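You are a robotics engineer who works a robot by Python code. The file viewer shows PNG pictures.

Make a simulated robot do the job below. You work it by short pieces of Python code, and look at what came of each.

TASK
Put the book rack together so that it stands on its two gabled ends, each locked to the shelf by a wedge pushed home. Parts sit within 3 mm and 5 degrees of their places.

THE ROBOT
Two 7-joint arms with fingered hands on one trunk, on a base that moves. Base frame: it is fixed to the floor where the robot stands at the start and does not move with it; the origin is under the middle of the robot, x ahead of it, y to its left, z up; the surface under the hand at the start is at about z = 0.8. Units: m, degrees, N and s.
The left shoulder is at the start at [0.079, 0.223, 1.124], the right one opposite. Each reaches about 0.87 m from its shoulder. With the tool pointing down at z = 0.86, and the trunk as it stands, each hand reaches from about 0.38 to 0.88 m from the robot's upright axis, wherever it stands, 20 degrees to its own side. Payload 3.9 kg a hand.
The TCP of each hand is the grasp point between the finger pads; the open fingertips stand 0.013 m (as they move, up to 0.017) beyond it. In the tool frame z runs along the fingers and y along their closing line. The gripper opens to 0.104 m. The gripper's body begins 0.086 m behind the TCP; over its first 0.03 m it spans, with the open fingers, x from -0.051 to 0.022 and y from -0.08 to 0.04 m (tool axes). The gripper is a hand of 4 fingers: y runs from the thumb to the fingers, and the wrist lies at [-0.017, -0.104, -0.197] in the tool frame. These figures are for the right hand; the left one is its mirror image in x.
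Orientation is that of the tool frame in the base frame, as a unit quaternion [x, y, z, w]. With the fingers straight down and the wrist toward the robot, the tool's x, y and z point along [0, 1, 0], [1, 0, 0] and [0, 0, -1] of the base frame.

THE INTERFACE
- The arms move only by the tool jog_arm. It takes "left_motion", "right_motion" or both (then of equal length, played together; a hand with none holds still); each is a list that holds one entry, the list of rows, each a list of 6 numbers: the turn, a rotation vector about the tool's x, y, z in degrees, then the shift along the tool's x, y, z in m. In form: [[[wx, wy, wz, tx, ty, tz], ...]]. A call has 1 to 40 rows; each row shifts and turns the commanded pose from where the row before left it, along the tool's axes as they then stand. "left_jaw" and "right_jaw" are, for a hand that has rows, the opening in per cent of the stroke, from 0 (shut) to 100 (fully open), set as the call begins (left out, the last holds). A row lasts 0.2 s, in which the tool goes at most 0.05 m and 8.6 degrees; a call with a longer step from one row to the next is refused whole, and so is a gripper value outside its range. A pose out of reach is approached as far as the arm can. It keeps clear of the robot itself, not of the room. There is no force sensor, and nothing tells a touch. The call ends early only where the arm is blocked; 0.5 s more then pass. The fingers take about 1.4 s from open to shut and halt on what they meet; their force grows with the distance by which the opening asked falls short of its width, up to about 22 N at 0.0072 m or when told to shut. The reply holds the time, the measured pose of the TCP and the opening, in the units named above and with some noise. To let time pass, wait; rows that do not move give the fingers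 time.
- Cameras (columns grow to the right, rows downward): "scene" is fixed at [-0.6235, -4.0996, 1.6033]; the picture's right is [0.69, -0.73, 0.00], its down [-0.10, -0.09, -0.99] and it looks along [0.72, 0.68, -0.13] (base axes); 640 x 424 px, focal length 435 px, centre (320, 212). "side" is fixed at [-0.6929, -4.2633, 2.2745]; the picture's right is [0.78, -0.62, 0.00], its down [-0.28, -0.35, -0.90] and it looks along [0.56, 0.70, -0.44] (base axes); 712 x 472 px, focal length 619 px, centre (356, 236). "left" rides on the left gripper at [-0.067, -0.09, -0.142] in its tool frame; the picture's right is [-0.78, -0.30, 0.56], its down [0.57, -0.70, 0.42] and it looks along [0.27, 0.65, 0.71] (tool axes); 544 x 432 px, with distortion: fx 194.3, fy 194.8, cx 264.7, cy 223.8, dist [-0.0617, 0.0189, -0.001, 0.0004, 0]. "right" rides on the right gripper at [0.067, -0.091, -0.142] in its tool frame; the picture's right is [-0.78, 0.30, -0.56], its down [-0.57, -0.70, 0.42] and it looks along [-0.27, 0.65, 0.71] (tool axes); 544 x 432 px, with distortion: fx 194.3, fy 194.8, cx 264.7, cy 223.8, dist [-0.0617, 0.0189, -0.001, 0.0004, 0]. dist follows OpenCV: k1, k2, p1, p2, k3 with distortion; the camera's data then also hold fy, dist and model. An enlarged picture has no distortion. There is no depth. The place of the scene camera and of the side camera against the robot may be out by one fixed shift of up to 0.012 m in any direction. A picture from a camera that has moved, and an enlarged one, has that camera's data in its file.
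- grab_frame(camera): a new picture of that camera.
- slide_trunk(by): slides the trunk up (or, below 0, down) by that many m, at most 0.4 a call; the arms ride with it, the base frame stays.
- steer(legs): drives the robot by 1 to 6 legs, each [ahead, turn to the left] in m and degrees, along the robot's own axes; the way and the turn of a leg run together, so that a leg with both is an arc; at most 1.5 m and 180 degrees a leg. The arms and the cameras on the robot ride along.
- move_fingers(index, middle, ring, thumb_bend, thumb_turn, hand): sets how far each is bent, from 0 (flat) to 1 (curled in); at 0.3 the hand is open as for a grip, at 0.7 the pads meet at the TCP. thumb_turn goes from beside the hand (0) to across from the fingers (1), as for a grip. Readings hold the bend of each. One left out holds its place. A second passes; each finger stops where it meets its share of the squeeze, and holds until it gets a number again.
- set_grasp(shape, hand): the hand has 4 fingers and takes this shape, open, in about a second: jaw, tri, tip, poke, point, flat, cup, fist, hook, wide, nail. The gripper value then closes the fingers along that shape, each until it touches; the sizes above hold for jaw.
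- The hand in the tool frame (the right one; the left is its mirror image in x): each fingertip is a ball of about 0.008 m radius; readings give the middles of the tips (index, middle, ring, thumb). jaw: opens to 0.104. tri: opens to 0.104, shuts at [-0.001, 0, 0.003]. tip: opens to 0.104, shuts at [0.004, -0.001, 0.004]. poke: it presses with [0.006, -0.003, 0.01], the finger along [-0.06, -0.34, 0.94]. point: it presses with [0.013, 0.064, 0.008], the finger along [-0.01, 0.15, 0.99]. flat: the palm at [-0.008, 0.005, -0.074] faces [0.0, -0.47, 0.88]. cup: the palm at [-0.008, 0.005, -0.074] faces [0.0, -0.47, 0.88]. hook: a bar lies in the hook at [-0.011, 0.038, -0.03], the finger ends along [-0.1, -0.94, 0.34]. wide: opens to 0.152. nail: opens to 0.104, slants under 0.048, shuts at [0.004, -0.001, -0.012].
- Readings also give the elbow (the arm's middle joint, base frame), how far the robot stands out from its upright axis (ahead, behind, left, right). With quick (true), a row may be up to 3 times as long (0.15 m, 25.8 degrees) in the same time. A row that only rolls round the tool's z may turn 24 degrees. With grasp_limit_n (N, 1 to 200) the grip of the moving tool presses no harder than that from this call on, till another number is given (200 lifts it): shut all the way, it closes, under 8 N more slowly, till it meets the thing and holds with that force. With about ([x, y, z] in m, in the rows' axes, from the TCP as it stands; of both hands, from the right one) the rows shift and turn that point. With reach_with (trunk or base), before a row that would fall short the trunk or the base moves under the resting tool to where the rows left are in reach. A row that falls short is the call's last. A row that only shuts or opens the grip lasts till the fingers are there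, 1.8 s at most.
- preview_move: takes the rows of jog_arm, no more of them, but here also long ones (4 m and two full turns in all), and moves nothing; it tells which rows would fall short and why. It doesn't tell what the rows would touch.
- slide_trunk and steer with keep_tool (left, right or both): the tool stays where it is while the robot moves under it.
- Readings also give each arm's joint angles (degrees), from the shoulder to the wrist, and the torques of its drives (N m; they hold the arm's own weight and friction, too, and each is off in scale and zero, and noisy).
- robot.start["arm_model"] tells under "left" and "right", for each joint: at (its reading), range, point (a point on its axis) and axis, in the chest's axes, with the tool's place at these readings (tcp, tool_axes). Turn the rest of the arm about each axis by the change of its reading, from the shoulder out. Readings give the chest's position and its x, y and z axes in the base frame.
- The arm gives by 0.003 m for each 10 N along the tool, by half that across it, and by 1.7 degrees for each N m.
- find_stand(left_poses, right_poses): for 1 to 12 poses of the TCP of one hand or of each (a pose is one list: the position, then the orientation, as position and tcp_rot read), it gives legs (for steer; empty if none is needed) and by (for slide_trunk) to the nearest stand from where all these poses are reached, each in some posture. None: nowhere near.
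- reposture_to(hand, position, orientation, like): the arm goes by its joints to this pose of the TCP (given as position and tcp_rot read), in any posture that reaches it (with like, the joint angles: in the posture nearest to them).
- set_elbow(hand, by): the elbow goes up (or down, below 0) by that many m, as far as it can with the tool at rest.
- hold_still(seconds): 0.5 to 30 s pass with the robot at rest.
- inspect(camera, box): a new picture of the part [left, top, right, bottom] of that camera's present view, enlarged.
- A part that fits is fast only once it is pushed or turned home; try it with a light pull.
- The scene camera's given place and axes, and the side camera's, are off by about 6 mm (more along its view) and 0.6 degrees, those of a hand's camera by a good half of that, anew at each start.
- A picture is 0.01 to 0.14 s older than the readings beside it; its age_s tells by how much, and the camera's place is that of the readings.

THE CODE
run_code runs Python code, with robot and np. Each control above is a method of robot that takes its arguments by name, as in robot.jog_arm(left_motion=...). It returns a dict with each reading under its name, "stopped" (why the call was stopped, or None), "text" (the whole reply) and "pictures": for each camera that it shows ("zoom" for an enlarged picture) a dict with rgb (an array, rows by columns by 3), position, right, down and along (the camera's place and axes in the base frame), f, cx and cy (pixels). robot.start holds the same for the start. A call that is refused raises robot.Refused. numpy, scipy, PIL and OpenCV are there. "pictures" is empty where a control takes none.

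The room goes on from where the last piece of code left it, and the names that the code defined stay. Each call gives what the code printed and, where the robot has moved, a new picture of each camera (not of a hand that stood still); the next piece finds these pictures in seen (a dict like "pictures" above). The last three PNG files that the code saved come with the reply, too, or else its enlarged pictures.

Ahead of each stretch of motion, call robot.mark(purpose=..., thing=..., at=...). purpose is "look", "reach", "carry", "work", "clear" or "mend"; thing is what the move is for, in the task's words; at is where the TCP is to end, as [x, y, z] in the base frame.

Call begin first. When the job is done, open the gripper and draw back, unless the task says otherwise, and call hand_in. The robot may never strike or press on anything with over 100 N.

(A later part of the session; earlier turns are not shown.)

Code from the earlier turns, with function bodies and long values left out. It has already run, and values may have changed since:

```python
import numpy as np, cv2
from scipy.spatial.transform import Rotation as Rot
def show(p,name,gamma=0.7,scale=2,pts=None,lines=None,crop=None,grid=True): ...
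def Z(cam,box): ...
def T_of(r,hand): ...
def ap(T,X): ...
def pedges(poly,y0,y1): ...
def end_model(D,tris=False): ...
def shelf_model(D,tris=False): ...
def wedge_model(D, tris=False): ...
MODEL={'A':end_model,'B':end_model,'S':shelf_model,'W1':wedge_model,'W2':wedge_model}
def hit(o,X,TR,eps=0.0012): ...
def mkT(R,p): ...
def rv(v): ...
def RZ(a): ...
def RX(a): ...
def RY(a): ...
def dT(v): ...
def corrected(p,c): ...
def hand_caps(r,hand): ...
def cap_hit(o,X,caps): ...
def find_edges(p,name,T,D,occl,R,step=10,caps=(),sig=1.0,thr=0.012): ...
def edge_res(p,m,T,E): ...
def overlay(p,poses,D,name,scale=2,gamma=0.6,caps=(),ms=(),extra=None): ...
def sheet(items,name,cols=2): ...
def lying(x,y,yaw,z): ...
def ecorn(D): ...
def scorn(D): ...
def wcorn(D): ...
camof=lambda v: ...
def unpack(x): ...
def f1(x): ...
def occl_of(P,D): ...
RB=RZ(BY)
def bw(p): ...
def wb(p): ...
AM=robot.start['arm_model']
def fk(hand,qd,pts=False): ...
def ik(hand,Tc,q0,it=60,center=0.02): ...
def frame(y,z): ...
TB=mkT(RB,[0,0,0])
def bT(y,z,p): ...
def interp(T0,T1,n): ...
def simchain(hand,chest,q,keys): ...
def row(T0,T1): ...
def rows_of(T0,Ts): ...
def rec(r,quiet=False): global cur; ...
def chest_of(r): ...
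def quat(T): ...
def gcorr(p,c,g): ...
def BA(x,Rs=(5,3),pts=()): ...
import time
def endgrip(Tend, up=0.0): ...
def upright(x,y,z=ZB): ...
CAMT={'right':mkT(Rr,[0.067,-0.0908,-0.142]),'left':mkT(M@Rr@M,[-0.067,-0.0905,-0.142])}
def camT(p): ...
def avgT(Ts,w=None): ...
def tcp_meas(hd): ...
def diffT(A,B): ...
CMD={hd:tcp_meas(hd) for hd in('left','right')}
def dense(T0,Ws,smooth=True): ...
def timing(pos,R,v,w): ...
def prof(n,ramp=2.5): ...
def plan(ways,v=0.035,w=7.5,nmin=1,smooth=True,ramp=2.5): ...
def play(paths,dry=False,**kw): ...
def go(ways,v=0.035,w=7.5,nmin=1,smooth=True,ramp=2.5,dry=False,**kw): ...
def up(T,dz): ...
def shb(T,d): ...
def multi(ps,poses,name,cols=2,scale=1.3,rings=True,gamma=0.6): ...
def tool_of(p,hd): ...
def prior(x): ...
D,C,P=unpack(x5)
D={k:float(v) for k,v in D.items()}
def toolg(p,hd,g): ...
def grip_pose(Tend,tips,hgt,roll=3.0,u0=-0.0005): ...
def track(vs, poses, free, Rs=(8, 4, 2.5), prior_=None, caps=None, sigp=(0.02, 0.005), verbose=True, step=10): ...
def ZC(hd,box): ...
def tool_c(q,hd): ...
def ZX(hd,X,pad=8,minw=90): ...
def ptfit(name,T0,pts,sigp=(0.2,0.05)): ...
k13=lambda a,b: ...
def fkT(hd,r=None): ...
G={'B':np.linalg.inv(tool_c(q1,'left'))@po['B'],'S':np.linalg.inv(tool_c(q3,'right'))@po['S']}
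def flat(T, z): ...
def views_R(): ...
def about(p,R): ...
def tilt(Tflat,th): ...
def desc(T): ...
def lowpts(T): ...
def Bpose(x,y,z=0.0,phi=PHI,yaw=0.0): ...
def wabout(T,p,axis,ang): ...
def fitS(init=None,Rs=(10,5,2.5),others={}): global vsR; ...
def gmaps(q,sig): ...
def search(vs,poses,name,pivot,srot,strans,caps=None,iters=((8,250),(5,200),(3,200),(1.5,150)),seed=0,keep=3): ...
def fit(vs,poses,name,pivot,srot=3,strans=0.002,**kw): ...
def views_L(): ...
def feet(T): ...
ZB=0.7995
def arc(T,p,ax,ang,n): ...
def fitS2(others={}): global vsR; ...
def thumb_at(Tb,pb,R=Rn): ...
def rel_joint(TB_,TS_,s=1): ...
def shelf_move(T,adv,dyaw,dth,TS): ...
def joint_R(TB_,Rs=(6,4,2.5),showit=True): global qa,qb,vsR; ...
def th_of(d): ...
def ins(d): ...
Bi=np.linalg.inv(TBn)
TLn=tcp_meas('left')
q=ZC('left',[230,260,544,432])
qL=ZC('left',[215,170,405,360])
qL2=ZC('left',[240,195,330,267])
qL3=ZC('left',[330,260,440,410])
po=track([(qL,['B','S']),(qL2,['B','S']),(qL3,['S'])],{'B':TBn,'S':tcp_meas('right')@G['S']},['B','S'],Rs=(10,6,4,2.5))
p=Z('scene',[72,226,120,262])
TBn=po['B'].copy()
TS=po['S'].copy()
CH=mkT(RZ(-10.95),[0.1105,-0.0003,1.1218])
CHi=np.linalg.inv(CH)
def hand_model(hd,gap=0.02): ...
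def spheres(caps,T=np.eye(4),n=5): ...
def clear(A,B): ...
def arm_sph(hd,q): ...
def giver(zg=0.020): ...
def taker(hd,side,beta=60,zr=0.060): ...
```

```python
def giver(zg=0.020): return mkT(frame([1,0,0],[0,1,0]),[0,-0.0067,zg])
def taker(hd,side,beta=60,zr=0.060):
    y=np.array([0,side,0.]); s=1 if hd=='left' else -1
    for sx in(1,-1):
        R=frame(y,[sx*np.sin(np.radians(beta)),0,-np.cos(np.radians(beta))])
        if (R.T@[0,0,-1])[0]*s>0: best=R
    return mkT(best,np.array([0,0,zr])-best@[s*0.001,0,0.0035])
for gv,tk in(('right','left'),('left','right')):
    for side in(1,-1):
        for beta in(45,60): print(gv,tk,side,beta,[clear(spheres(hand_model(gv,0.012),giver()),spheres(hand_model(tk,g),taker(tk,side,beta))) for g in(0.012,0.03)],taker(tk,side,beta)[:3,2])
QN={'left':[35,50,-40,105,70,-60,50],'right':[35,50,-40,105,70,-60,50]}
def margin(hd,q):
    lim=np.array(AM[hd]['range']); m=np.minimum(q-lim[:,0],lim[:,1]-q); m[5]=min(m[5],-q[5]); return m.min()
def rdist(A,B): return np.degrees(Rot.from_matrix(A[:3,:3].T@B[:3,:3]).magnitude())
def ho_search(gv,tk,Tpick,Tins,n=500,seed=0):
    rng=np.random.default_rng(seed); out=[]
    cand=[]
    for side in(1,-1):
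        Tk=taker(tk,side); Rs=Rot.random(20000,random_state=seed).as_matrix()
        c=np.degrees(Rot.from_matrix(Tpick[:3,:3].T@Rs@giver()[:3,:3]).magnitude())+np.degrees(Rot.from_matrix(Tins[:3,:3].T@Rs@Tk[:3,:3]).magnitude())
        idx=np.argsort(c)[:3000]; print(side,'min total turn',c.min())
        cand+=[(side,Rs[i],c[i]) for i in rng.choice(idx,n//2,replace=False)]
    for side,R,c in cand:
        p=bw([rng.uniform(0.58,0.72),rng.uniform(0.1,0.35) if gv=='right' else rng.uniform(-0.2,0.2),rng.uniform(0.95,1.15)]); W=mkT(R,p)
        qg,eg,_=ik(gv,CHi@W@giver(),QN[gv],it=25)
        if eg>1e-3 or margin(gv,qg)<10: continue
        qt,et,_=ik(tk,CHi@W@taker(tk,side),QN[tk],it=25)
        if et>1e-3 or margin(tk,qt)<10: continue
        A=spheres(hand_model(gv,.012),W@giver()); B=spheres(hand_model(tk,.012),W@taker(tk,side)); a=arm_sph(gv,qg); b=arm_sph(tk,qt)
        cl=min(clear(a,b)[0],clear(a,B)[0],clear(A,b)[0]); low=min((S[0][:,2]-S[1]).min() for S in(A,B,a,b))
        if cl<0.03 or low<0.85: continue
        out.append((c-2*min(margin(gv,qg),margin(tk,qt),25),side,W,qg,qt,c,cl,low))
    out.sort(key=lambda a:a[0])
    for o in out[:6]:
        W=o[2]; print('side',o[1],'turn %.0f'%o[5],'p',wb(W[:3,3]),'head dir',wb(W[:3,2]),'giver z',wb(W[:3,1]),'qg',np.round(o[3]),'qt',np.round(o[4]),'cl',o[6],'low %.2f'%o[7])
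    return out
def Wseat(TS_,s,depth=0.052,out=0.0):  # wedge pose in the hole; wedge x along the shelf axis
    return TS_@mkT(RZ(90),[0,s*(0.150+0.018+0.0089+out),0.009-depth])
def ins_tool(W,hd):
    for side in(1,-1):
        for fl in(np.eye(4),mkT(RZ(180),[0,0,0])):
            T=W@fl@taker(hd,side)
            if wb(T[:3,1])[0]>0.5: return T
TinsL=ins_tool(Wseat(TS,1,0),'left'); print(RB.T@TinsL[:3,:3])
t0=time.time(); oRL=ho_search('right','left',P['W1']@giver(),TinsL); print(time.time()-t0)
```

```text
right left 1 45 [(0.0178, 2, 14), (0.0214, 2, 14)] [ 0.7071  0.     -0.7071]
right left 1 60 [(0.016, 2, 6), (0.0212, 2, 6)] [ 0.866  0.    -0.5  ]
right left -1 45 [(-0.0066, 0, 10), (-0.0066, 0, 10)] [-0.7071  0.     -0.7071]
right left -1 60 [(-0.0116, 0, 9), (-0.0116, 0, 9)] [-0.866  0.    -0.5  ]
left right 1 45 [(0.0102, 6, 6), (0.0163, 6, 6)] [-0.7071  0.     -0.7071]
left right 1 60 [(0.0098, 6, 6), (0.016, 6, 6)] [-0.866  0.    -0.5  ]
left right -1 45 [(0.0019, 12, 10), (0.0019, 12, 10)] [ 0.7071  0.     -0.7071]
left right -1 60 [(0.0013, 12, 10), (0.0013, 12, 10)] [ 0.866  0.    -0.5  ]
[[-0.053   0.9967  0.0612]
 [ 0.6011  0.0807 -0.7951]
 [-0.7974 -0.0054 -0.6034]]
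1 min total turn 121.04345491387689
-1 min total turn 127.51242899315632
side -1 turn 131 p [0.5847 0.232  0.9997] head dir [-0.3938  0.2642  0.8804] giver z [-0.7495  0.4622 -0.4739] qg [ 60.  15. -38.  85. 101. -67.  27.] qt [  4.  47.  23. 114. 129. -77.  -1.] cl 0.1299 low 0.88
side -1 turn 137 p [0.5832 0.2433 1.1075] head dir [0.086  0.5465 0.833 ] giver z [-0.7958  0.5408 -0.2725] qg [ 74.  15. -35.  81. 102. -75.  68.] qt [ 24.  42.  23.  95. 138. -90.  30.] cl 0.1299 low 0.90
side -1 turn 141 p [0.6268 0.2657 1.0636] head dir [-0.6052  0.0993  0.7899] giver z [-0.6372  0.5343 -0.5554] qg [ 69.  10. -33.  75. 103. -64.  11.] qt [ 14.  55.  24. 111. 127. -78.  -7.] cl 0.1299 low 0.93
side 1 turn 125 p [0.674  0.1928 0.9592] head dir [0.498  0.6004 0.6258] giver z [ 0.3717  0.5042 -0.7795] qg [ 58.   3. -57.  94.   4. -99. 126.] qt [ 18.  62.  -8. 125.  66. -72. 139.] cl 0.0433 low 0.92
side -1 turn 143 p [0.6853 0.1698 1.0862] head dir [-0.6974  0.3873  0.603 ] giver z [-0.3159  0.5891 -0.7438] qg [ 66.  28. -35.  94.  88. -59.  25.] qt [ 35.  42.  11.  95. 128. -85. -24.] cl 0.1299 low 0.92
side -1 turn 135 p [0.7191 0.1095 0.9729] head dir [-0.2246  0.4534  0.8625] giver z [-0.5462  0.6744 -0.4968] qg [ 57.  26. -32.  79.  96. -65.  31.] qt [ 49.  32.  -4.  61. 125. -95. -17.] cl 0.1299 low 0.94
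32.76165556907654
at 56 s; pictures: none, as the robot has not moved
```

```python
for o in [o for o in oRL if o[1]==1][:8]:
    W=o[2]; print('turn %.0f'%o[5],'p',wb(W[:3,3]),'head',wb(W[:3,2]),'giver z',wb(W[:3,1]),'qg',np.round(o[3]),'qt',np.round(o[4]),'cl',o[6],'low %.2f'%o[7])
def ho_eval(gv,tk,W,qg0=None,qt0=None):
    qg,eg,_=ik(gv,CHi@W@giver(),qg0 or QN[gv]); qt,et,_=ik(tk,CHi@W@taker(tk,1),qt0 or QN[tk])
    A=spheres(hand_model(gv,.012),W@giver()); B=spheres(hand_model(tk,.012),W@taker(tk,1)); a=arm_sph(gv,qg); b=arm_sph(tk,qt)
    print('  qg',np.round(qg),'%.3f'%eg,'qt',np.round(qt),'%.3f'%et,'cl',clear(a,b)[0],clear(a,B)[0],clear(A,b)[0],'low %.3f'%min((S[0][:,2]-S[1]).min() for S in(A,B,a,b)))
W0=np.array([[1,0,0],[0,0,1],[0,-1,0.]])
for p in([0.64,0.27,0.96],[0.62,0.27,0.92]):
  for rx,ry,rz in[(0,0,0),(0,0,-25),(30,0,0),(30,-20,0),(45,0,-15),(30,0,-25),(45,-20,-15),(60,-20,0)]:
    print(p,rx,ry,rz,end=''); ho_eval('right','left',TB@mkT(RZ(rz)@RY(ry)@RX(rx)@W0,p))
```

```text
turn 125 p [0.674  0.1928 0.9592] head [0.498  0.6004 0.6258] giver z [ 0.3717  0.5042 -0.7795] qg [ 58.   3. -57.  94.   4. -99. 126.] qt [ 18.  62.  -8. 125.  66. -72. 139.] cl 0.0433 low 0.92
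turn 137 p [0.641  0.3457 1.0357] head [0.3624 0.7108 0.6028] giver z [-0.0092  0.6495 -0.7603] qg [ 87.  -3. -57.  74.  43. -80. 121.] qt [  3.  89.  18. 122.  88. -80. 150.] cl 0.0433 low 1.00
turn 138 p [0.6972 0.1036 1.0936] head [0.046  0.6078 0.7928] giver z [ 0.9877  0.0909 -0.127 ] qg [ 44.  -4. -53.  85. -71. -92. 126.] qt [ 18.  54.  -7. 125.  78. -28.  91.] cl 0.0432 low 0.87
turn 136 p [0.6398 0.2559 1.0255] head [0.6116 0.6315 0.4766] giver z [ 0.0816  0.5488 -0.832 ] qg [ 84.   5. -57.  85.  46. -99. 134.] qt [ 29.  84.  -8. 117.  97. -82. 142.] cl 0.0433 low 0.99
turn 141 p [0.7119 0.128  1.1038] head [0.5622 0.3614 0.7438] giver z [ 0.241   0.7888 -0.5654] qg [ 68.  25. -41. 106.  39. -90. 132.] qt [  76.   58.  -40.  106.   74. -102.  150.] cl 0.0433 low 1.00
turn 148 p [0.6857 0.2722 1.0872] head [0.5805 0.6342 0.5107] giver z [-0.1165  0.6855 -0.7187] qg [ 92.   7. -51.  70.  63. -86. 119.] qt [  66.   78.  -34.  101.   94. -101.  150.] cl 0.0433 low 1.05
turn 148 p [0.6237 0.2891 1.0071] head [0.5696 0.8151 0.1056] giver z [-0.249   0.2936 -0.9229] qg [105. -10. -63.  46.  74. -97. 111.] qt [ 21.  88.  -6. 107. 116. -82. 144.] cl 0.0433 low 0.95
turn 152 p [0.6297 0.2141 1.0699] head [ 0.5256 -0.1277  0.8411] giver z [ 0.5432  0.8113 -0.2163] qg [ 41.  -8. -48. 110. -15. -92. 148.] qt [  66.   77.  -36.  130.   73. -100.  131.] cl 0.0432 low 0.86
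[0.64, 0.27, 0.96] 0 0 0  qg [104.   1. -83.  73.  65. -82.  96.] 0.000 qt [ -1.  14.  21. 137.  48. -92. 157.] 0.000 cl 0.0901 0.0821 0.0433 low 0.788
[0.64, 0.27, 0.96] 0 0 -25  qg [112. -11. -88.  52.  77. -90. 110.] 0.000 qt [ -7.  77.   9. 116. 112. -55. 137.] 0.000 cl 0.0901 0.0821 0.0433 low 0.884
[0.64, 0.27, 0.96] 30 0 0  qg [ 73.  11. -65.  94.  33. -75. 105.] 0.000 qt [  10.    7.   10.  140.   13. -106.  140.] 0.000 cl 0.0901 0.0821 0.0433 low 0.790
[0.64, 0.27, 0.96] 30 -20 0  qg [ 60.   6. -67.  97.   0. -76. 100.] 0.000 qt [ -9.  -1.   7. 143.  11. -74. 131.] 0.028 cl 0.0911 0.0821 0.0442 low 0.777
[0.64, 0.27, 0.96] 45 0 -15  qg [ 56.   3. -59.  97.   6. -79. 116.] 0.000 qt [  6.  31.   7. 139.  30. -97. 138.] 0.000 cl 0.0901 0.0821 0.0433 low 0.826
[0.64, 0.27, 0.96] 30 0 -25  qg [ 77.   2. -67.  87.  26. -93. 126.] 0.000 qt [ -3.  59.  13. 131.  69. -73. 143.] 0.000 cl 0.0901 0.0821 0.0433 low 0.912
[0.64, 0.27, 0.96] 45 -20 -15  qg [ 47.  -0. -64.  95. -20. -74. 110.] 0.000 qt [ -7.   9.   9. 143.  20. -73. 121.] 0.014 cl 0.0909 0.0821 0.0441 low 0.781
[0.64, 0.27, 0.96] 60 -20 0  qg [ 33.   5. -55. 100. -13. -41.  98.] 0.000 qt [-10.  -3. -13. 143. -32. -70. 129.] 0.000 cl 0.0901 0.0821 0.0432 low 0.778
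[0.62, 0.27, 0.92] 0 0 0  qg [ 99.   0. -84.  76.  60. -83. 101.] 0.000 qt [ -8.  11.  20. 138.  48. -87. 152.] 0.000 cl 0.0901 0.0821 0.0433 low 0.784
[0.62, 0.27, 0.92] 0 0 -25  qg [108. -11. -89.  59.  74. -90. 116.] 0.000 qt [-12.  73.   9. 118. 109. -53. 134.] 0.000 cl 0.0901 0.0821 0.0432 low 0.844
[0.62, 0.27, 0.92] 30 0 0  qg [ 66.   9. -67.  96.  25. -76. 105.] 0.000 qt [  1.   2.   8. 142.  10. -99. 136.] 0.000 cl 0.0901 0.0821 0.0433 low 0.778
[0.62, 0.27, 0.92] 30 -20 0  qg [ 52.   4. -69.  97.  -7. -74.  99.] 0.000 qt [-19.  -1.   4. 143.  13. -64. 130.] 0.033 cl 0.0923 0.0821 0.0464 low 0.784
[0.62, 0.27, 0.92] 45 0 -15  qg [ 48.   1. -62.  97.  -1. -77. 115.] 0.000 qt [ -1.  21.   6. 141.  22. -94. 131.] 0.000 cl 0.0901 0.0821 0.0432 low 0.798
[0.62, 0.27, 0.92] 30 0 -25  qg [ 67.  -1. -68.  88.  17. -94. 125.] 0.000 qt [ -8.  50.  13. 133.  63. -74. 139.] 0.000 cl 0.0901 0.0821 0.0433 low 0.872
[0.62, 0.27, 0.92] 45 -20 -15  qg [ 40.  -2. -66.  94. -27. -71. 111.] 0.000 qt [-17.   8.   6. 143.  20. -64. 119.] 0.023 cl 0.0917 0.0821 0.0456 low 0.786
[0.62, 0.27, 0.92] 60 -20 0  qg [ 26.   4. -57.  99. -20. -37.  98.] 0.000 qt [-21.  -3. -16. 143. -34. -59. 132.] 0.000 cl 0.0901 0.0821 0.0432 low 0.788
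at 56 s; pictures: none, as the robot has not moved
```

```python
def cloud(poses,ds=0.006):
    out=[]
    for k,T in poses.items():
        for a,b,c in MODEL[k](D,True):
            n=int(max(np.linalg.norm(b-a),np.linalg.norm(c-a))/ds)+1; u,v=np.meshgrid(np.linspace(0,1,n+1),np.linspace(0,1,n+1)); ok=u+v<=1.0001
            out.append(ap(T,a+u[ok,None]*(b-a)+v[ok,None]*(c-a)))
    return np.concatenate(out)
from scipy.spatial import cKDTree
def check(paths,poses,gaps={'left':0.04,'right':0.04},held={},verbose=True):
    tree=cKDTree(cloud(poses)); n=len(list(paths.values())[0]); q={hd:np.array(cur[hd+'_joint angles'],float) for hd in CMD}; rowsout=[]
    for i in range(n):
        S={};A={};o=[]
        for hd in('left','right'):
            T=paths[hd][i] if hd in paths else CMD[hd]
            q[hd],e,_=ik(hd,CHi@T,q[hd],it=10,center=0.0)
            S[hd]=spheres(hand_model(hd,gaps[hd]),T); A[hd]=arm_sph(hd,q[hd])
            o+=[(tree.query(S[hd][0])[0]-S[hd][1]).min(),(tree.query(A[hd][0])[0]-A[hd][1]).min(),min((X[0][:,2]-X[1]).min() for X in(S[hd],A[hd]))-ZB]
            if hd in held:
                X=cloud({held[hd]:T@G[held[hd]]},0.012); o+=[tree.query(X)[0].min(),X[:,2].min()-ZB]
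        al={hd:(np.r_[S[hd][0],A[hd][0]],np.r_[S[hd][1],A[hd][1]]) for hd in S}
        rowsout.append(o+[clear(al['left'],al['right'])[0]])
    if verbose: print('L hand, arm, low [held, low] | R hand, arm, low [held, low] | between (mm)'); print(np.round(np.array(rowsout)*1000).astype(int)); print('end q',{k:np.round(v) for k,v in q.items()})
W0=np.array([[1,0,0],[0,0,1],[0,-1,0.]])
Who=TB@mkT(RZ(-27)@RX(25)@W0,[0.645,0.27,0.99]); ho_eval('right','left',Who)
TLho=Who@taker('left',1); TLsb=TLho@mkT(np.eye(3),[0,0,-0.07])
TRp=P['W1']@giver()
def pad(Ts,hd,k): return [CMD[hd]]*k+Ts
Wl=[up(CMD['left'],0.025),TLsb]; Wr=[up(CMD['right'],0.045),bT([1,0,0],[0,0,-1],[0.62,0.03,0.985]),bT([1,0,0],[0,0,-1],[0.535,0.16,0.96]),up(TRp,0.07)]
pa=plan({'left':Wl,'right':Wr},v=0.04); pa={'left':pad(pa['left'],'left',3),'right':pad(pa['right'],'right',3)}
print(wb(TLsb[:3,3]),wb(TLsb[:3,2]))
check(pa,{'B':TBn,'S':TS,'A':P['A']},{'left':0.11,'right':0.036})
play(pa,dry=True)
```

```text
qg [ 91.   4. -72.  83.  43. -93. 130.] 0.000 qt [ -3.  75.  14. 126.  87. -63. 144.] 0.000 cl 0.0901 0.0821 0.0433 low 0.937
[0.6289 0.3775 1.0313] [ 0.5659 -0.7969 -0.2113]
L hand, arm, low [held, low] | R hand, arm, low [held, low] | between (mm)
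[[ -4 148  76   6  92  33  29]
 [ -4 148  76   6  92  33  29]
 [ -4 148  76   6  92  33  29]
 [ -1 151  79   9  98  40  32]
 [ 10 161  91  12 116  63  42]
 [ 27 175 106  37 142 102  43]
 [ 39 188 116  48 161 127  42]
 [ 51 203 125  53 183 145  61]
 [ 65 219 132  60 209 160  78]
 [ 80 237 139  72 235 171 106]
 [ 92 254 143  67 246 169 119]
 [105 270 146  54 244 164 119]
 [118 287 148  47 239 158 116]
 [131 303 150  34 231 151 110]
 [146 319 151  32 217 141 100]
 [160 329 152  50 206 130  88]
 [175 324 152  79 195 116  68]
 [177 319 152 100 189 101  50]
 [168 316 152 115 187  86  32]
 [164 314 152 126 188  76  21]
 [162 313 152 130 189  73  18]]
end q {'left': array([ 57., 126., -63., 126., 136., -35., 114.]), 'right': array([ 84., -18., -75.,  64.,  39., -92.,  97.])}
PREVIEW 21 rows: right hand would fall short: row 20 (row 20: the arm would meet the robot's body; short by 0.011 m and 0.0 degrees; no clear posture reaches the last pose from here; it does with the tool turned by [15.0, -3.0, 0.0] degrees about the base axes; with reach_with the robot looks for a place from which the rows are in reach)
left fingertips at the last pose, as now bent (base frame): [[0.718, 0.279, 0.973], [0.698, 0.268, 0.965], [0.673, 0.285, 0.938], [0.679, 0.231, 1.087]]
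right fingertips at the last pose, as now bent (base frame): [[0.628, 0.236, 0.881], [0.624, 0.218, 0.881], [0.619, 0.199, 0.885], [0.602, 0.233, 0.882]]
at 56 s; pictures: scene, side
```

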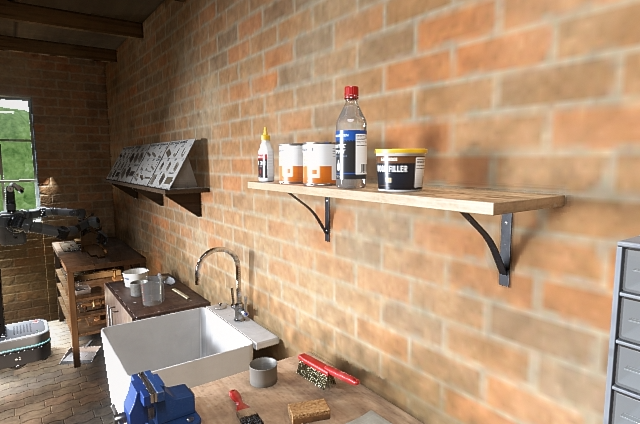

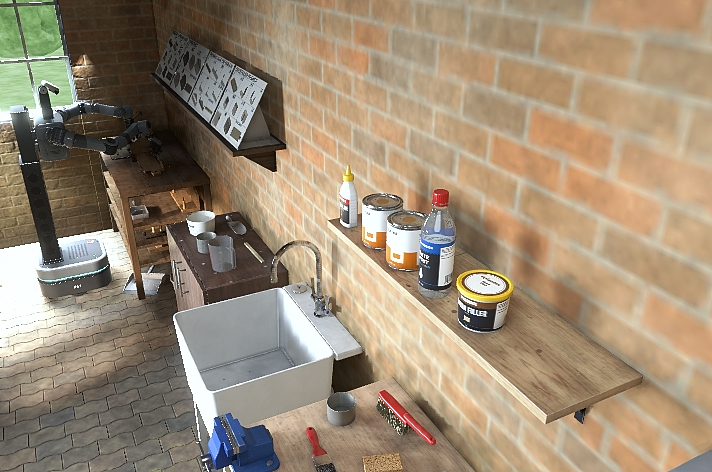

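```python
def giver(zg=0.024,lean=25,xt=0.004):
    R=RX(lean)@frame([1,0,0],[0,1,0]); return mkT(R,np.array([0,-0.0032,zg])-R@[xt,0,0.004])
print(wb((P['W1']@giver())[:3,2]))
if wb((P['W1']@giver())[:3,2])[1]<0: print('sign!')
TRp=P['W1']@giver()
for rz,rx,p in[(-27,15,[0.65,0.24,1.0]),(-25,10,[0.66,0.22,1.03]),(-25,0,[0.66,0.26,1.0]),(-30,20,[0.64,0.24,0.99])]:
    Who=TB@mkT(RZ(rz)@RX(rx)@W0,p); ho_eval('right','left',Who)
    TLho=Who@taker('left',1); TLsb=TLho@mkT(np.eye(3),[0,0,-0.10])
    Wr=[up(CMD['right'],0.045),bT([1,0,0],[0,0.1,-1],[0.62,0.03,0.985]),bT([1,0,0],[0,0.3,-1],[0.545,0.16,0.96]),up(TRp,0.06),TRp,up(TRp,0.08),Who@giver()]
    Wl=[up(CMD['left'],0.025),TLsb,TLsb,TLsb,TLsb,TLsb,TLho]
    print(robot.preview_move(left_motion=[rows_of(CMD['left'],Wl)],right_motion=[rows_of(CMD['right'],Wr)])['text'].split('left fingertips')[0])
```

```text
[ 0.0036  0.4226 -0.9063]
  qg [ 65.   3. -59.  94.  11. -93. 123.] 0.000 qt [  1.  81.   8. 124.  98. -57. 147.] 0.000 cl 0.1491 0.1388 0.0969 low 0.936
every row is in reach

  qg [ 76.  11. -61.  97.  27. -94. 124.] 0.000 qt [  7.  85.   4. 123. 103. -54. 153.] 0.000 cl 0.1491 0.1388 0.0969 low 0.961
every row is in reach

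  qg [ 90.   5. -71.  82.  42. -91. 125.] 0.000 qt [  1.  81.   5. 114. 115. -55. 141.] 0.000 cl 0.1491 0.1388 0.0969 low 0.924
every row is in reach

  qg [ 56.  -2. -58.  96.  -2. -93. 123.] 0.000 qt [ -0.  78.   9. 125.  94. -59. 144.] 0.000 cl 0.1491 0.1388 0.0969 low 0.911
every row is in reach
at 56 s; pictures: scene, side
```

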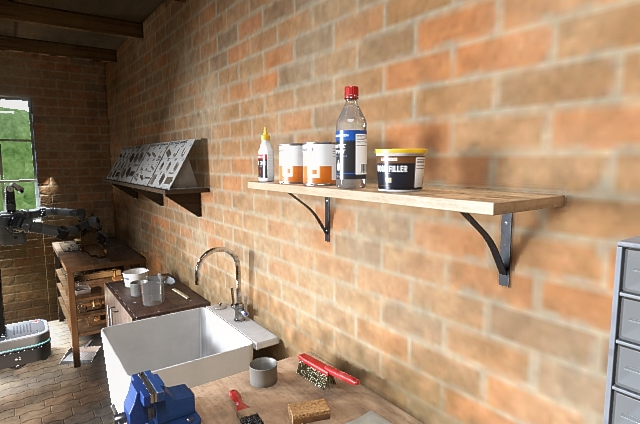

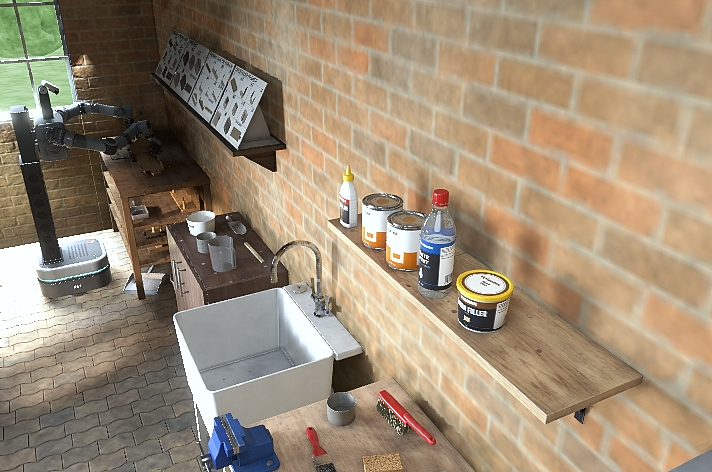

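```python
Who=TB@mkT(RZ(-27)@RX(10)@W0,[0.65,0.25,1.0]); TLho=Who@taker('left',1); TLsb=TLho@mkT(np.eye(3),[0,0,-0.10])
Wl=[up(CMD['left'],0.025),TLsb]; Wr=[up(CMD['right'],0.045),bT([1,0,0],[0,0.1,-1],[0.62,0.03,0.985]),bT([1,0,0],[0,0.3,-1],[0.545,0.16,0.96]),up(TRp,0.06)]
pa=plan({'left':Wl,'right':Wr},v=0.04); pa={'left':pad(pa['left'],'left',3),'right':pad(pa['right'],'right',3)}
check(pa,{'B':TBn,'S':TS,'A':P['A']},{'left':0.11,'right':0.036})
robot.mark(purpose='clear',thing='shelf and first gabled end',at=Wr[0][:3,3].tolist())
robot.mark(purpose='reach',thing='first wedge',at=TRp[:3,3].tolist())
r=play(pa,right_jaw=35)
if r is not None:
    r=rec(robot.set_grasp(shape='tip',hand='right'),True); print(r['right_fingertips'],r['right_bend'])
    r=rec(robot.set_grasp(shape='tri',hand='left'),True); print(r['left_fingertips'],r['left_bend'],r['right_fingertips'])
    p=Z('scene',[55,205,125,262]); show(p,'c.png',gamma=0.5)
```

```text
L hand, arm, low [held, low] | R hand, arm, low [held, low] | between (mm)
[[ -4 148  76   6  92  33  29]
 [ -4 148  76   6  92  33  29]
 [ -4 148  76   6  92  33  29]
 [ -1 152  80   9  98  40  32]
 [ 11 162  92  12 116  63  41]
 [ 27 175 105  37 143 101  45]
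 [ 38 187 113  47 163 125  47]
 [ 49 201 120  53 186 143  67]
 [ 61 217 126  59 212 157  87]
 [ 72 235 131  71 239 168 118]
 [ 84 254 134  66 250 156 136]
 [ 97 273 136  51 248 148 136]
 [110 292 138  37 238 144 134]
 [125 310 139  20 227 140 122]
 [139 304 140  19 215 132 100]
 [155 298 141  43 200 118  80]
 [170 292 141  71 186 102  63]
 [167 288 141  87 173  84  48]
 [159 285 141 105 163  65  39]
 [154 284 141 116 157  53  35]
 [152 284 141 120 155  49  34]]
end q {'left': array([ 52., 122., -61., 115., 157., -45., 103.]), 'right': array([ 64.,  -5., -74.,  85.,  19., -79., 109.])}
t 62.3 rows 21 stopped None
  left meas-cmd (deg,mm bench) [ 0.04 -0.07  0.   -0.09  0.47  0.52] q [50.9, 122.5, -60.6, 115.4, 157.5, -44.6, 102.2] w 0.1114
   tips [[-13.1, 69.8, -2.4], [11.0, 69.0, 2.6], [38.6, 92.2, -17.6], [-4.8, -55.9, 2.6]] tq [7.5, 10.15, 6.38, -2.09, -0.24, 0.57, -0.02]
  right meas-cmd (deg,mm bench) [-0.24  0.13  0.25  1.6  -2.24 -0.26] q [68.9, -2.7, -77.3, 86.2, 23.0, -77.6, 113.1] w 0.0354
   tips [[9.1, 26.2, 3.9], [-11.1, 26.2, 4.1], [-31.7, 25.6, 0.6], [-0.5, -26.5, 4.1]] tq [12.57, -0.43, 8.37, 3.21, -1.34, 0.28, -0.05]
[[0.0122, 0.0576, 0.0025], [-0.0099, -0.0029, -0.0444], [-0.0299, -0.0068, -0.0496], [0.0004, -0.0592, 0.0026]] [0.31, 0.92, 0.93, 0.33, 0.98]
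[[-0.0118, 0.0591, 0.0042], [0.0111, 0.0596, 0.0042], [0.0306, -0.0072, -0.0511], [-0.0021, -0.0595, 0.0009]] [0.3, 0.3, 0.93, 0.37, 0.97] [[0.0122, 0.0576, 0.0025], [-0.0107, -0.0029, -0.0458], [-0.0297, -0.0071, -0.0537], [-0.0001, -0.06, 0.001]]
at 64 s; pictures: scene, right, left, side, c.png
```

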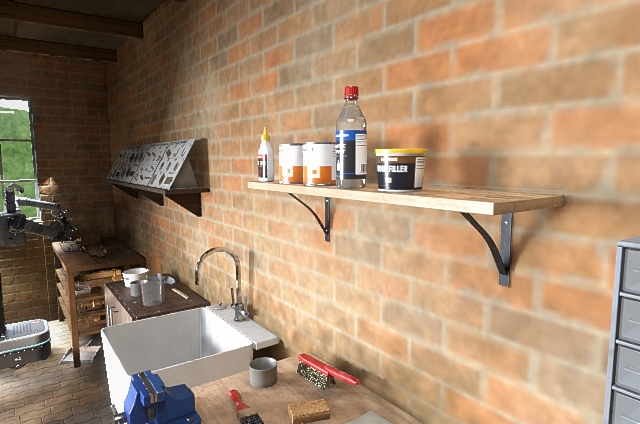

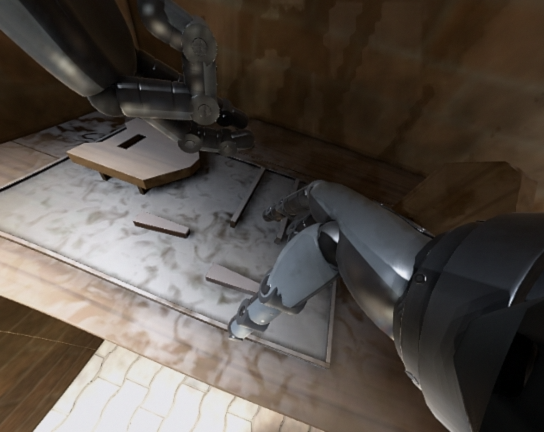

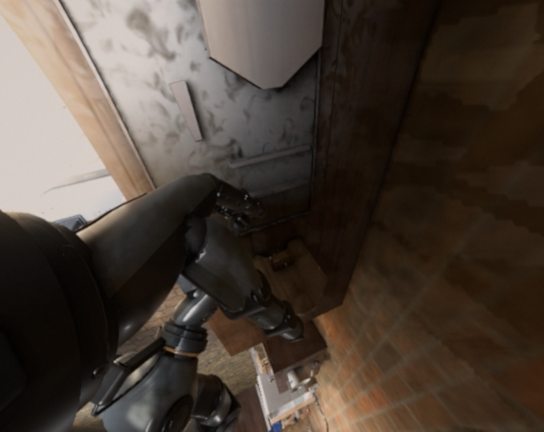

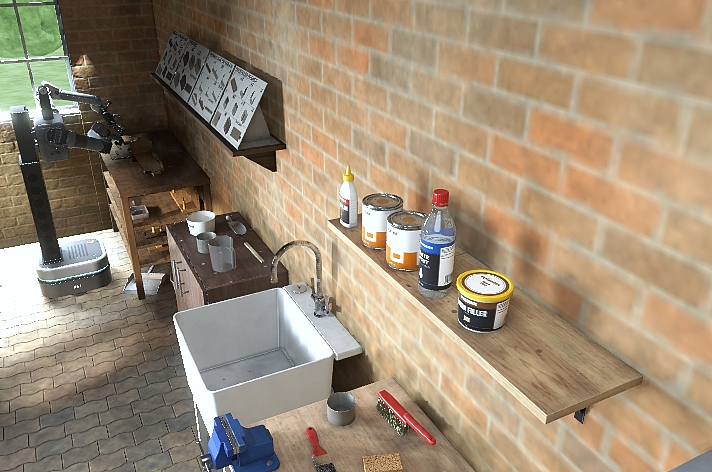

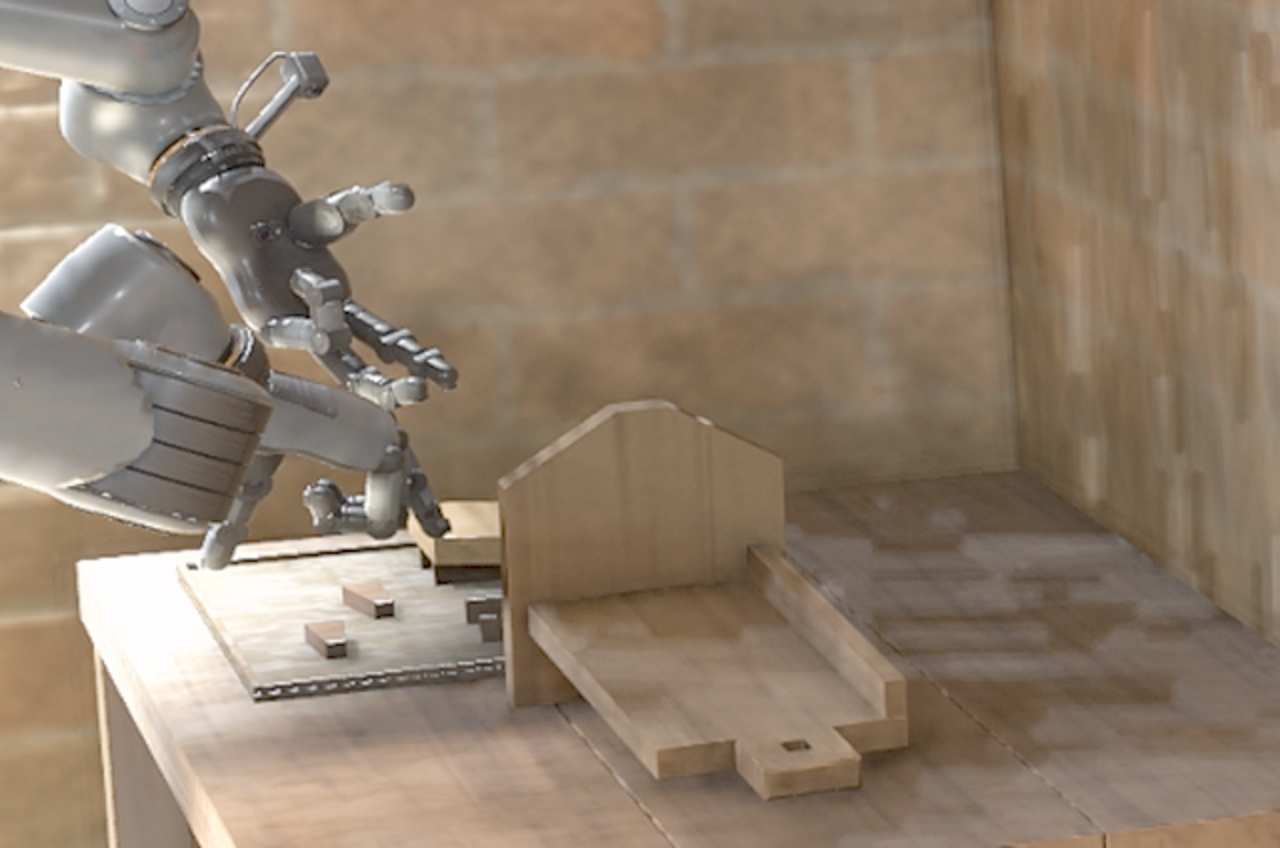

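```python
def hand_caps(r,hand):
    T=T_of(r,hand); s=1 if hand=='right' else -1; tp=np.array(r[hand+'_fingertips']); Cc=[]
    for i,x in enumerate([0.012,-0.01,-0.032]):
        m=np.array([s*x,0.028,-0.074]); ch=tp[i]-m; L=np.linalg.norm(ch); b=np.sqrt(max(0.045**2-(L/2)**2,1e-5))*0.9; nrm=np.array([0,ch[2],-ch[1]])/np.linalg.norm(ch[1:]); mid=(m+tp[i])/2+nrm*b
        Cc+=[(m,mid,0.013),(mid,tp[i],0.0115),(m,np.array([s*x,-0.05,-0.125]),0.018)]
    b=np.array([s*0.01,-0.028,-0.09]); mid=(b+tp[3])/2+np.array([0,-0.012*(1+tp[3][1]/0.075),0]); Cc+=[(b,mid,0.018),(mid,tp[3],0.0135)]
    return [(ap(T,a),ap(T,b),r_) for a,b,r_ in Cc]
def verts(k,T): return ap(T,MODEL[k](D).reshape(-1,3))
qw=ZX('right',verts('W1',P['W1'])); qw2=ZX('right',verts('W2',P['W2'])); qA=ZX('right',verts('A',P['A'])); qw3=ZX('left',verts('W2',P['W2'])); qB=ZX('left',verts('B',TBn))
multi([qw,qw2,qA,qB],{'W1':P['W1'],'W2':P['W2'],'A':P['A'],'B':TBn,'S':TS},'a.png')
po=track([(qw,['W1']),(qw2,['W2']),(qA,['A'])],{k:P[k] for k in('W1','W2','A')},['W1','W2','A'],Rs=(10,5,3),sigp=(0.005,0.003))
TRc=tool_c(qw,'right'); print(diffT(CMD['right'],TRc),diffT(CMD['right'],T_of(cur,'right')))
for k in po: print(k,diffT(P[k],po[k]))
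```

```text
track n 279 inl 271 med 0.14
   W1 moved [-0.02  0.11  0.9   0.09  1.28  0.68] sd [0.26 0.12 0.16 0.17 0.4  0.09]
   W2 moved [ 0.4  -0.4   0.4   0.74  1.63  0.76] sd [0.18 0.13 0.18 0.29 0.48 0.24]
   A moved [ 0.04 -0.07 -0.07  0.41 -1.11 -0.  ] sd [0.06 0.08 0.09 0.19 0.17 0.27]
[-0.1755  0.2168  0.2101  1.5385 -2.391  -0.3838] [-0.3977  0.1519  0.1398  1.7656 -2.1895 -0.2361]
W1 [-0.0138  0.9045 -0.1071  0.0996  0.6752 -1.2819]
W2 [ 0.3672  0.4284  0.395   0.6823  0.8162 -1.6335]
A [ 0.0371  0.0742 -0.067   0.4099  0.0021 -1.1136]
at 68 s; pictures: a.png
```

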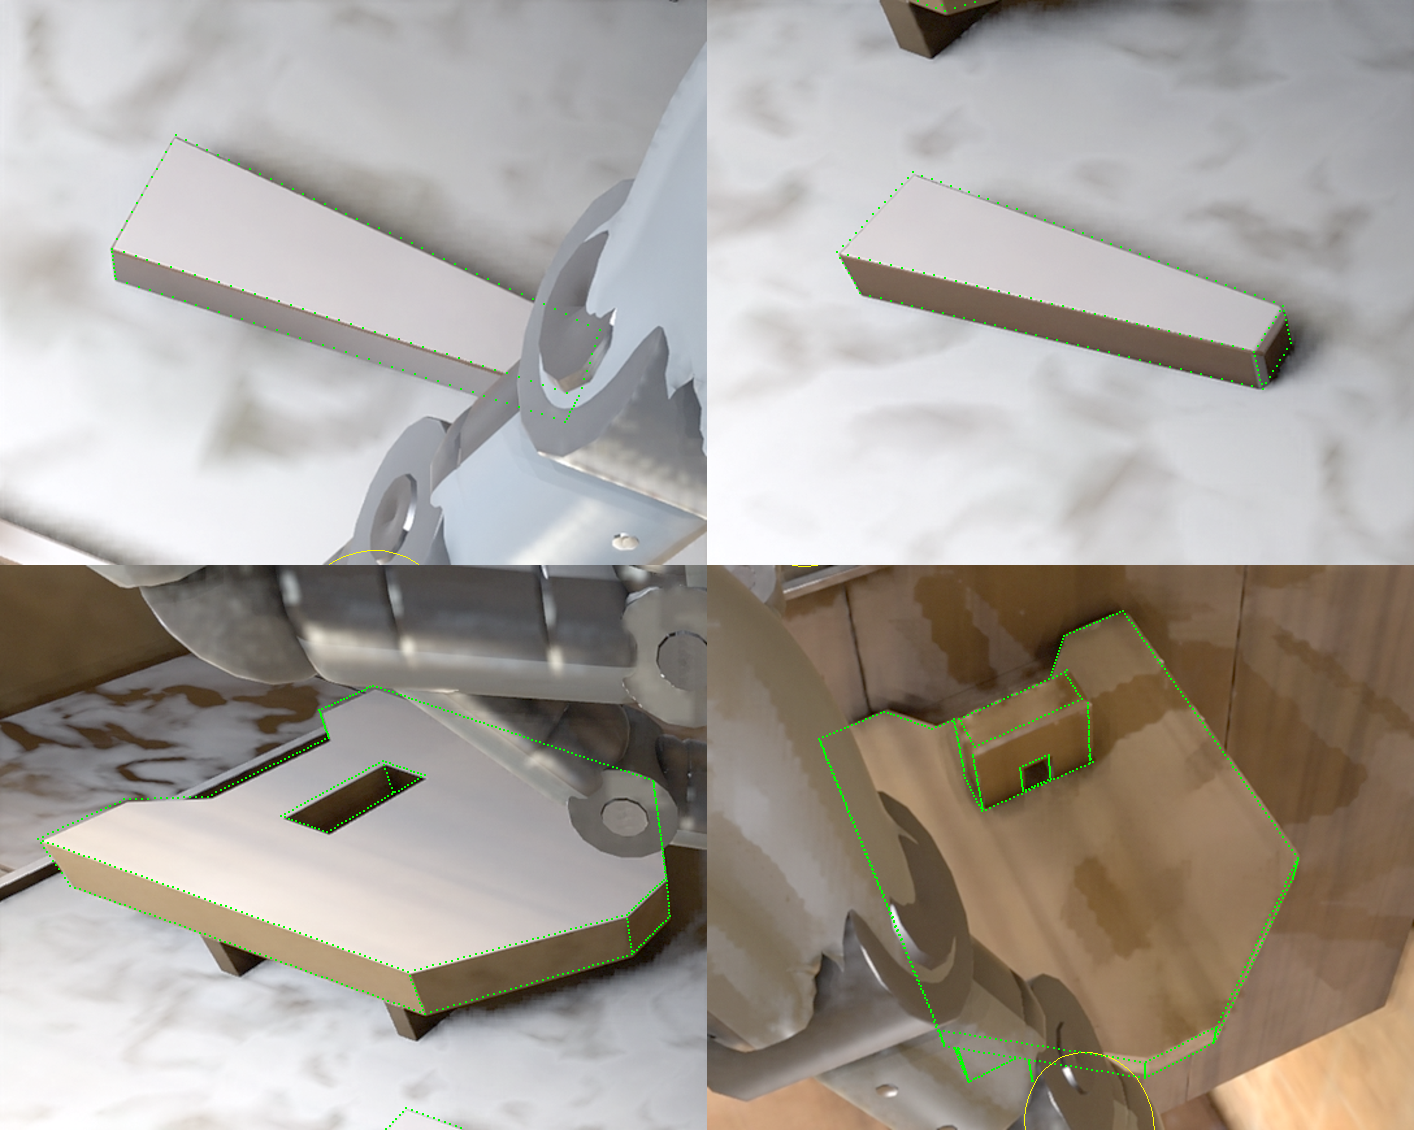

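```python
W1=P['W1'].copy(); W1[:3,3]=po['W1'][:3,3]
OFF={'right':np.linalg.inv(CMD['right'])@TRc,'left':np.eye(4)}
def cmd_for(hd,T): return T@np.linalg.inv(OFF[hd])
Tp=up(W1@giver(),0.0007)
robot.mark(purpose='reach',thing='first wedge',at=Tp[:3,3].tolist())
go({'right':[cmd_for('right',Tp)]},v=0.012,nmin=7,right_jaw=28)
qw=ZC('right',[205,230,305,310])
po=track([(qw,['W1'])],{'W1':W1},['W1'],Rs=(10,5,3),sigp=(0.005,0.002))
print('R tips in W',np.round(ap(np.linalg.inv(po['W1'])@tool_c(qw,'right'),cur['right_fingertips'])*1000,1).tolist())
multi([qw,ZX('left',np.r_[verts('W1',W1),[Tp[:3,3]]])],po,'a.png')
p=Z('scene',[62,232,86,248]); show(p,'c.png',gamma=0.6)
```

```text
t 70.1 rows 8 stopped None
  right meas-cmd (deg,mm bench) [ 0.16  0.31  0.21 -1.33 -3.55  4.52] q [77.0, -1.4, -91.2, 83.2, 28.1, -67.5, 127.0] w 0.029
   tips [[9.2, 21.8, 3.7], [-10.7, -2.9, -45.8], [-29.7, -7.1, -53.7], [0.2, -22.1, 3.7]] tq [9.8, 1.38, 4.8, 0.62, 0.13, -0.24, -0.28]
track n 3 inl 3 med 0.14
   W1 moved [-0.01 -0.01  0.   -0.12  0.07  0.01] sd [0.29 0.29 0.29 1.06 1.7  2.  ]
R tips in W [[18.2, -11.8, 28.0], [-6.3, -48.2, -11.2], [-10.5, -47.2, -31.7], [-25.7, -8.1, 19.8]]
at 73 s; pictures: scene, right, side, a.png, c.png
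```

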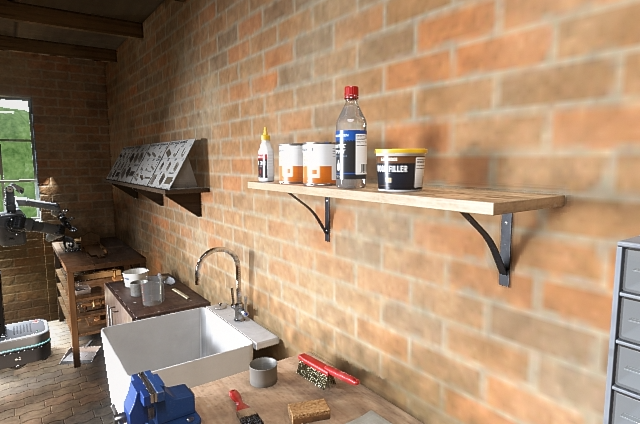

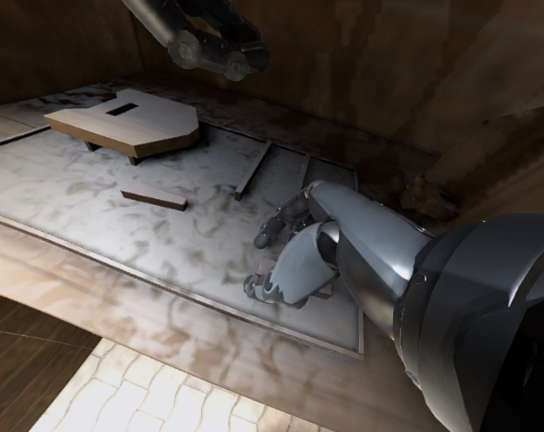

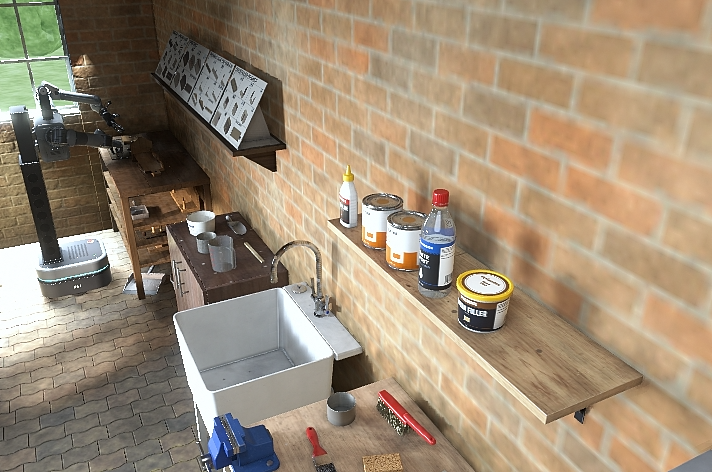

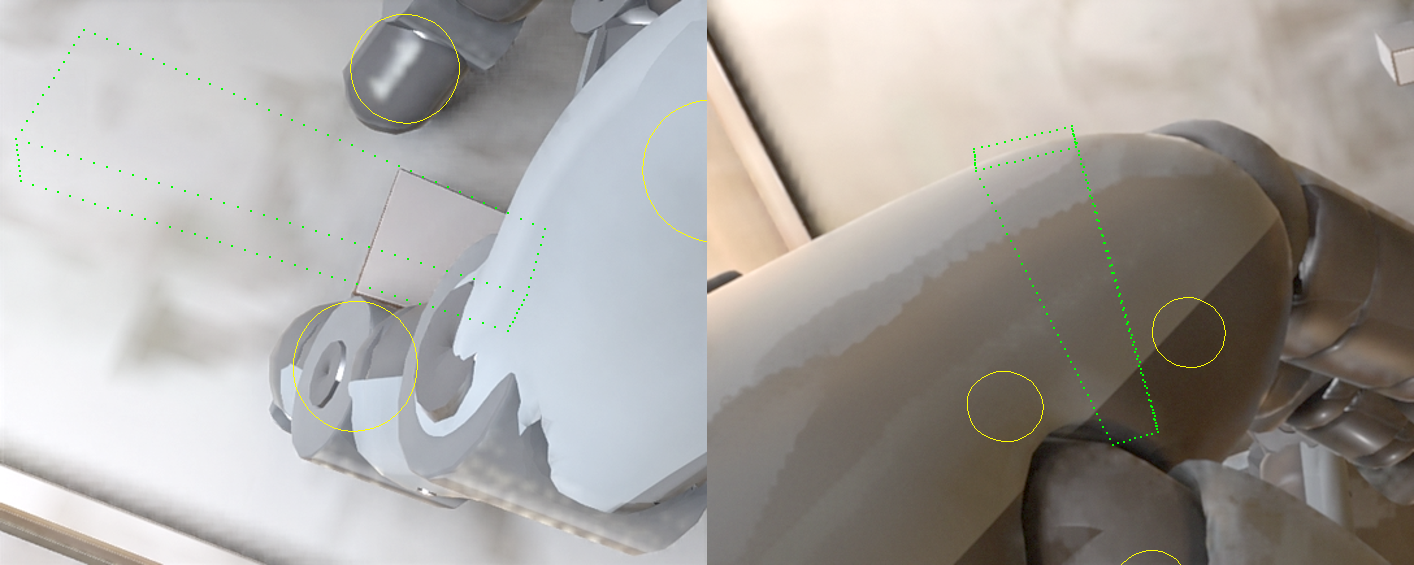

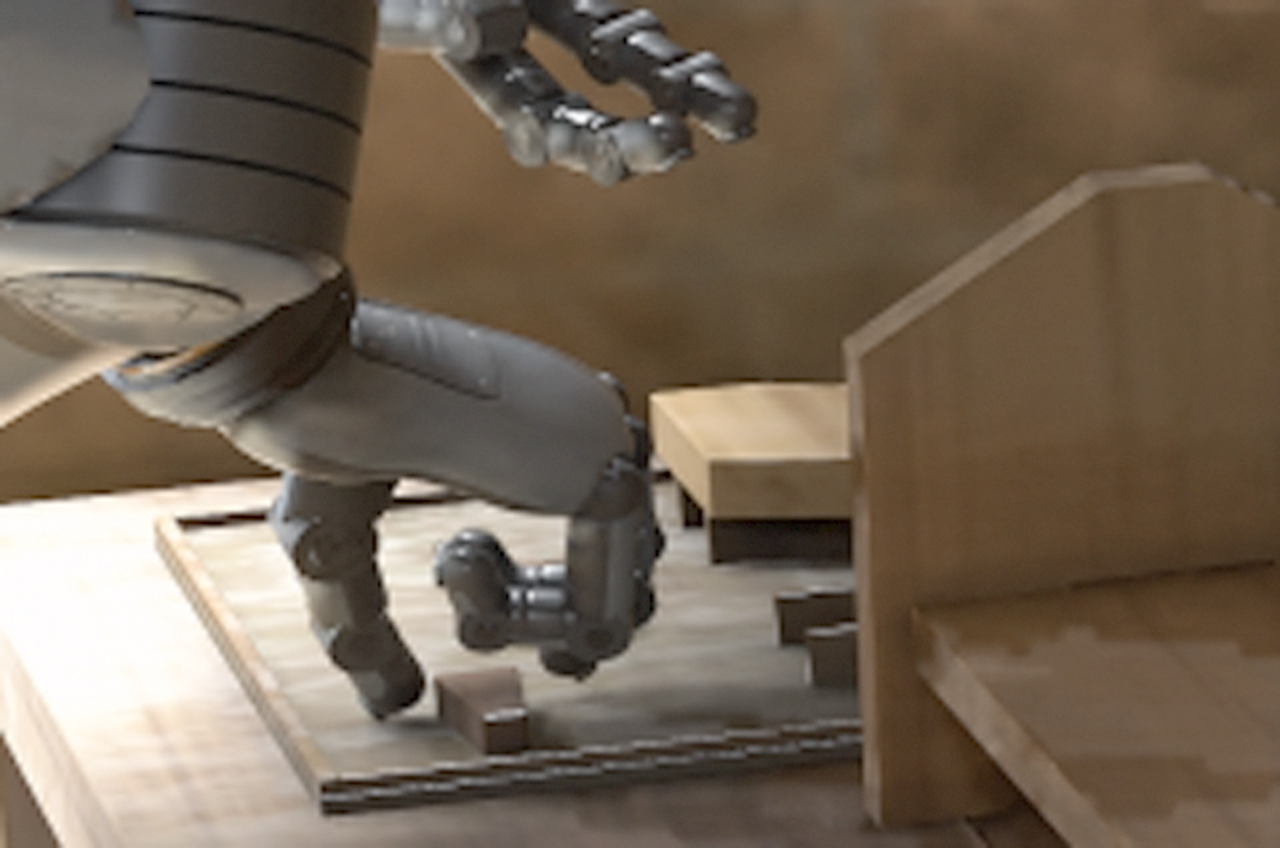

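```python
g=corrected(robot.grab_frame(camera='right')['pictures']['right'],C['right'])
qa=ZC('right',[235,250,345,338]); qb=ZC('right',[290,250,380,322])
W1n=W1@mkT(np.eye(3),[-0.003,0,-0.052])
multi([qa,qb],{'W1':W1n},'a.png')
p=Z('side',[103,130,135,162]); qq=corrected(p,C['side']); multi([qq],{'W1':W1n},'b.png',cols=1,scale=2.2)
p=Z('scene',[55,230,91,254]); show(p,'c.png',gamma=0.6)
```

```text
at 79 s; pictures: a.png, b.png, c.png
```

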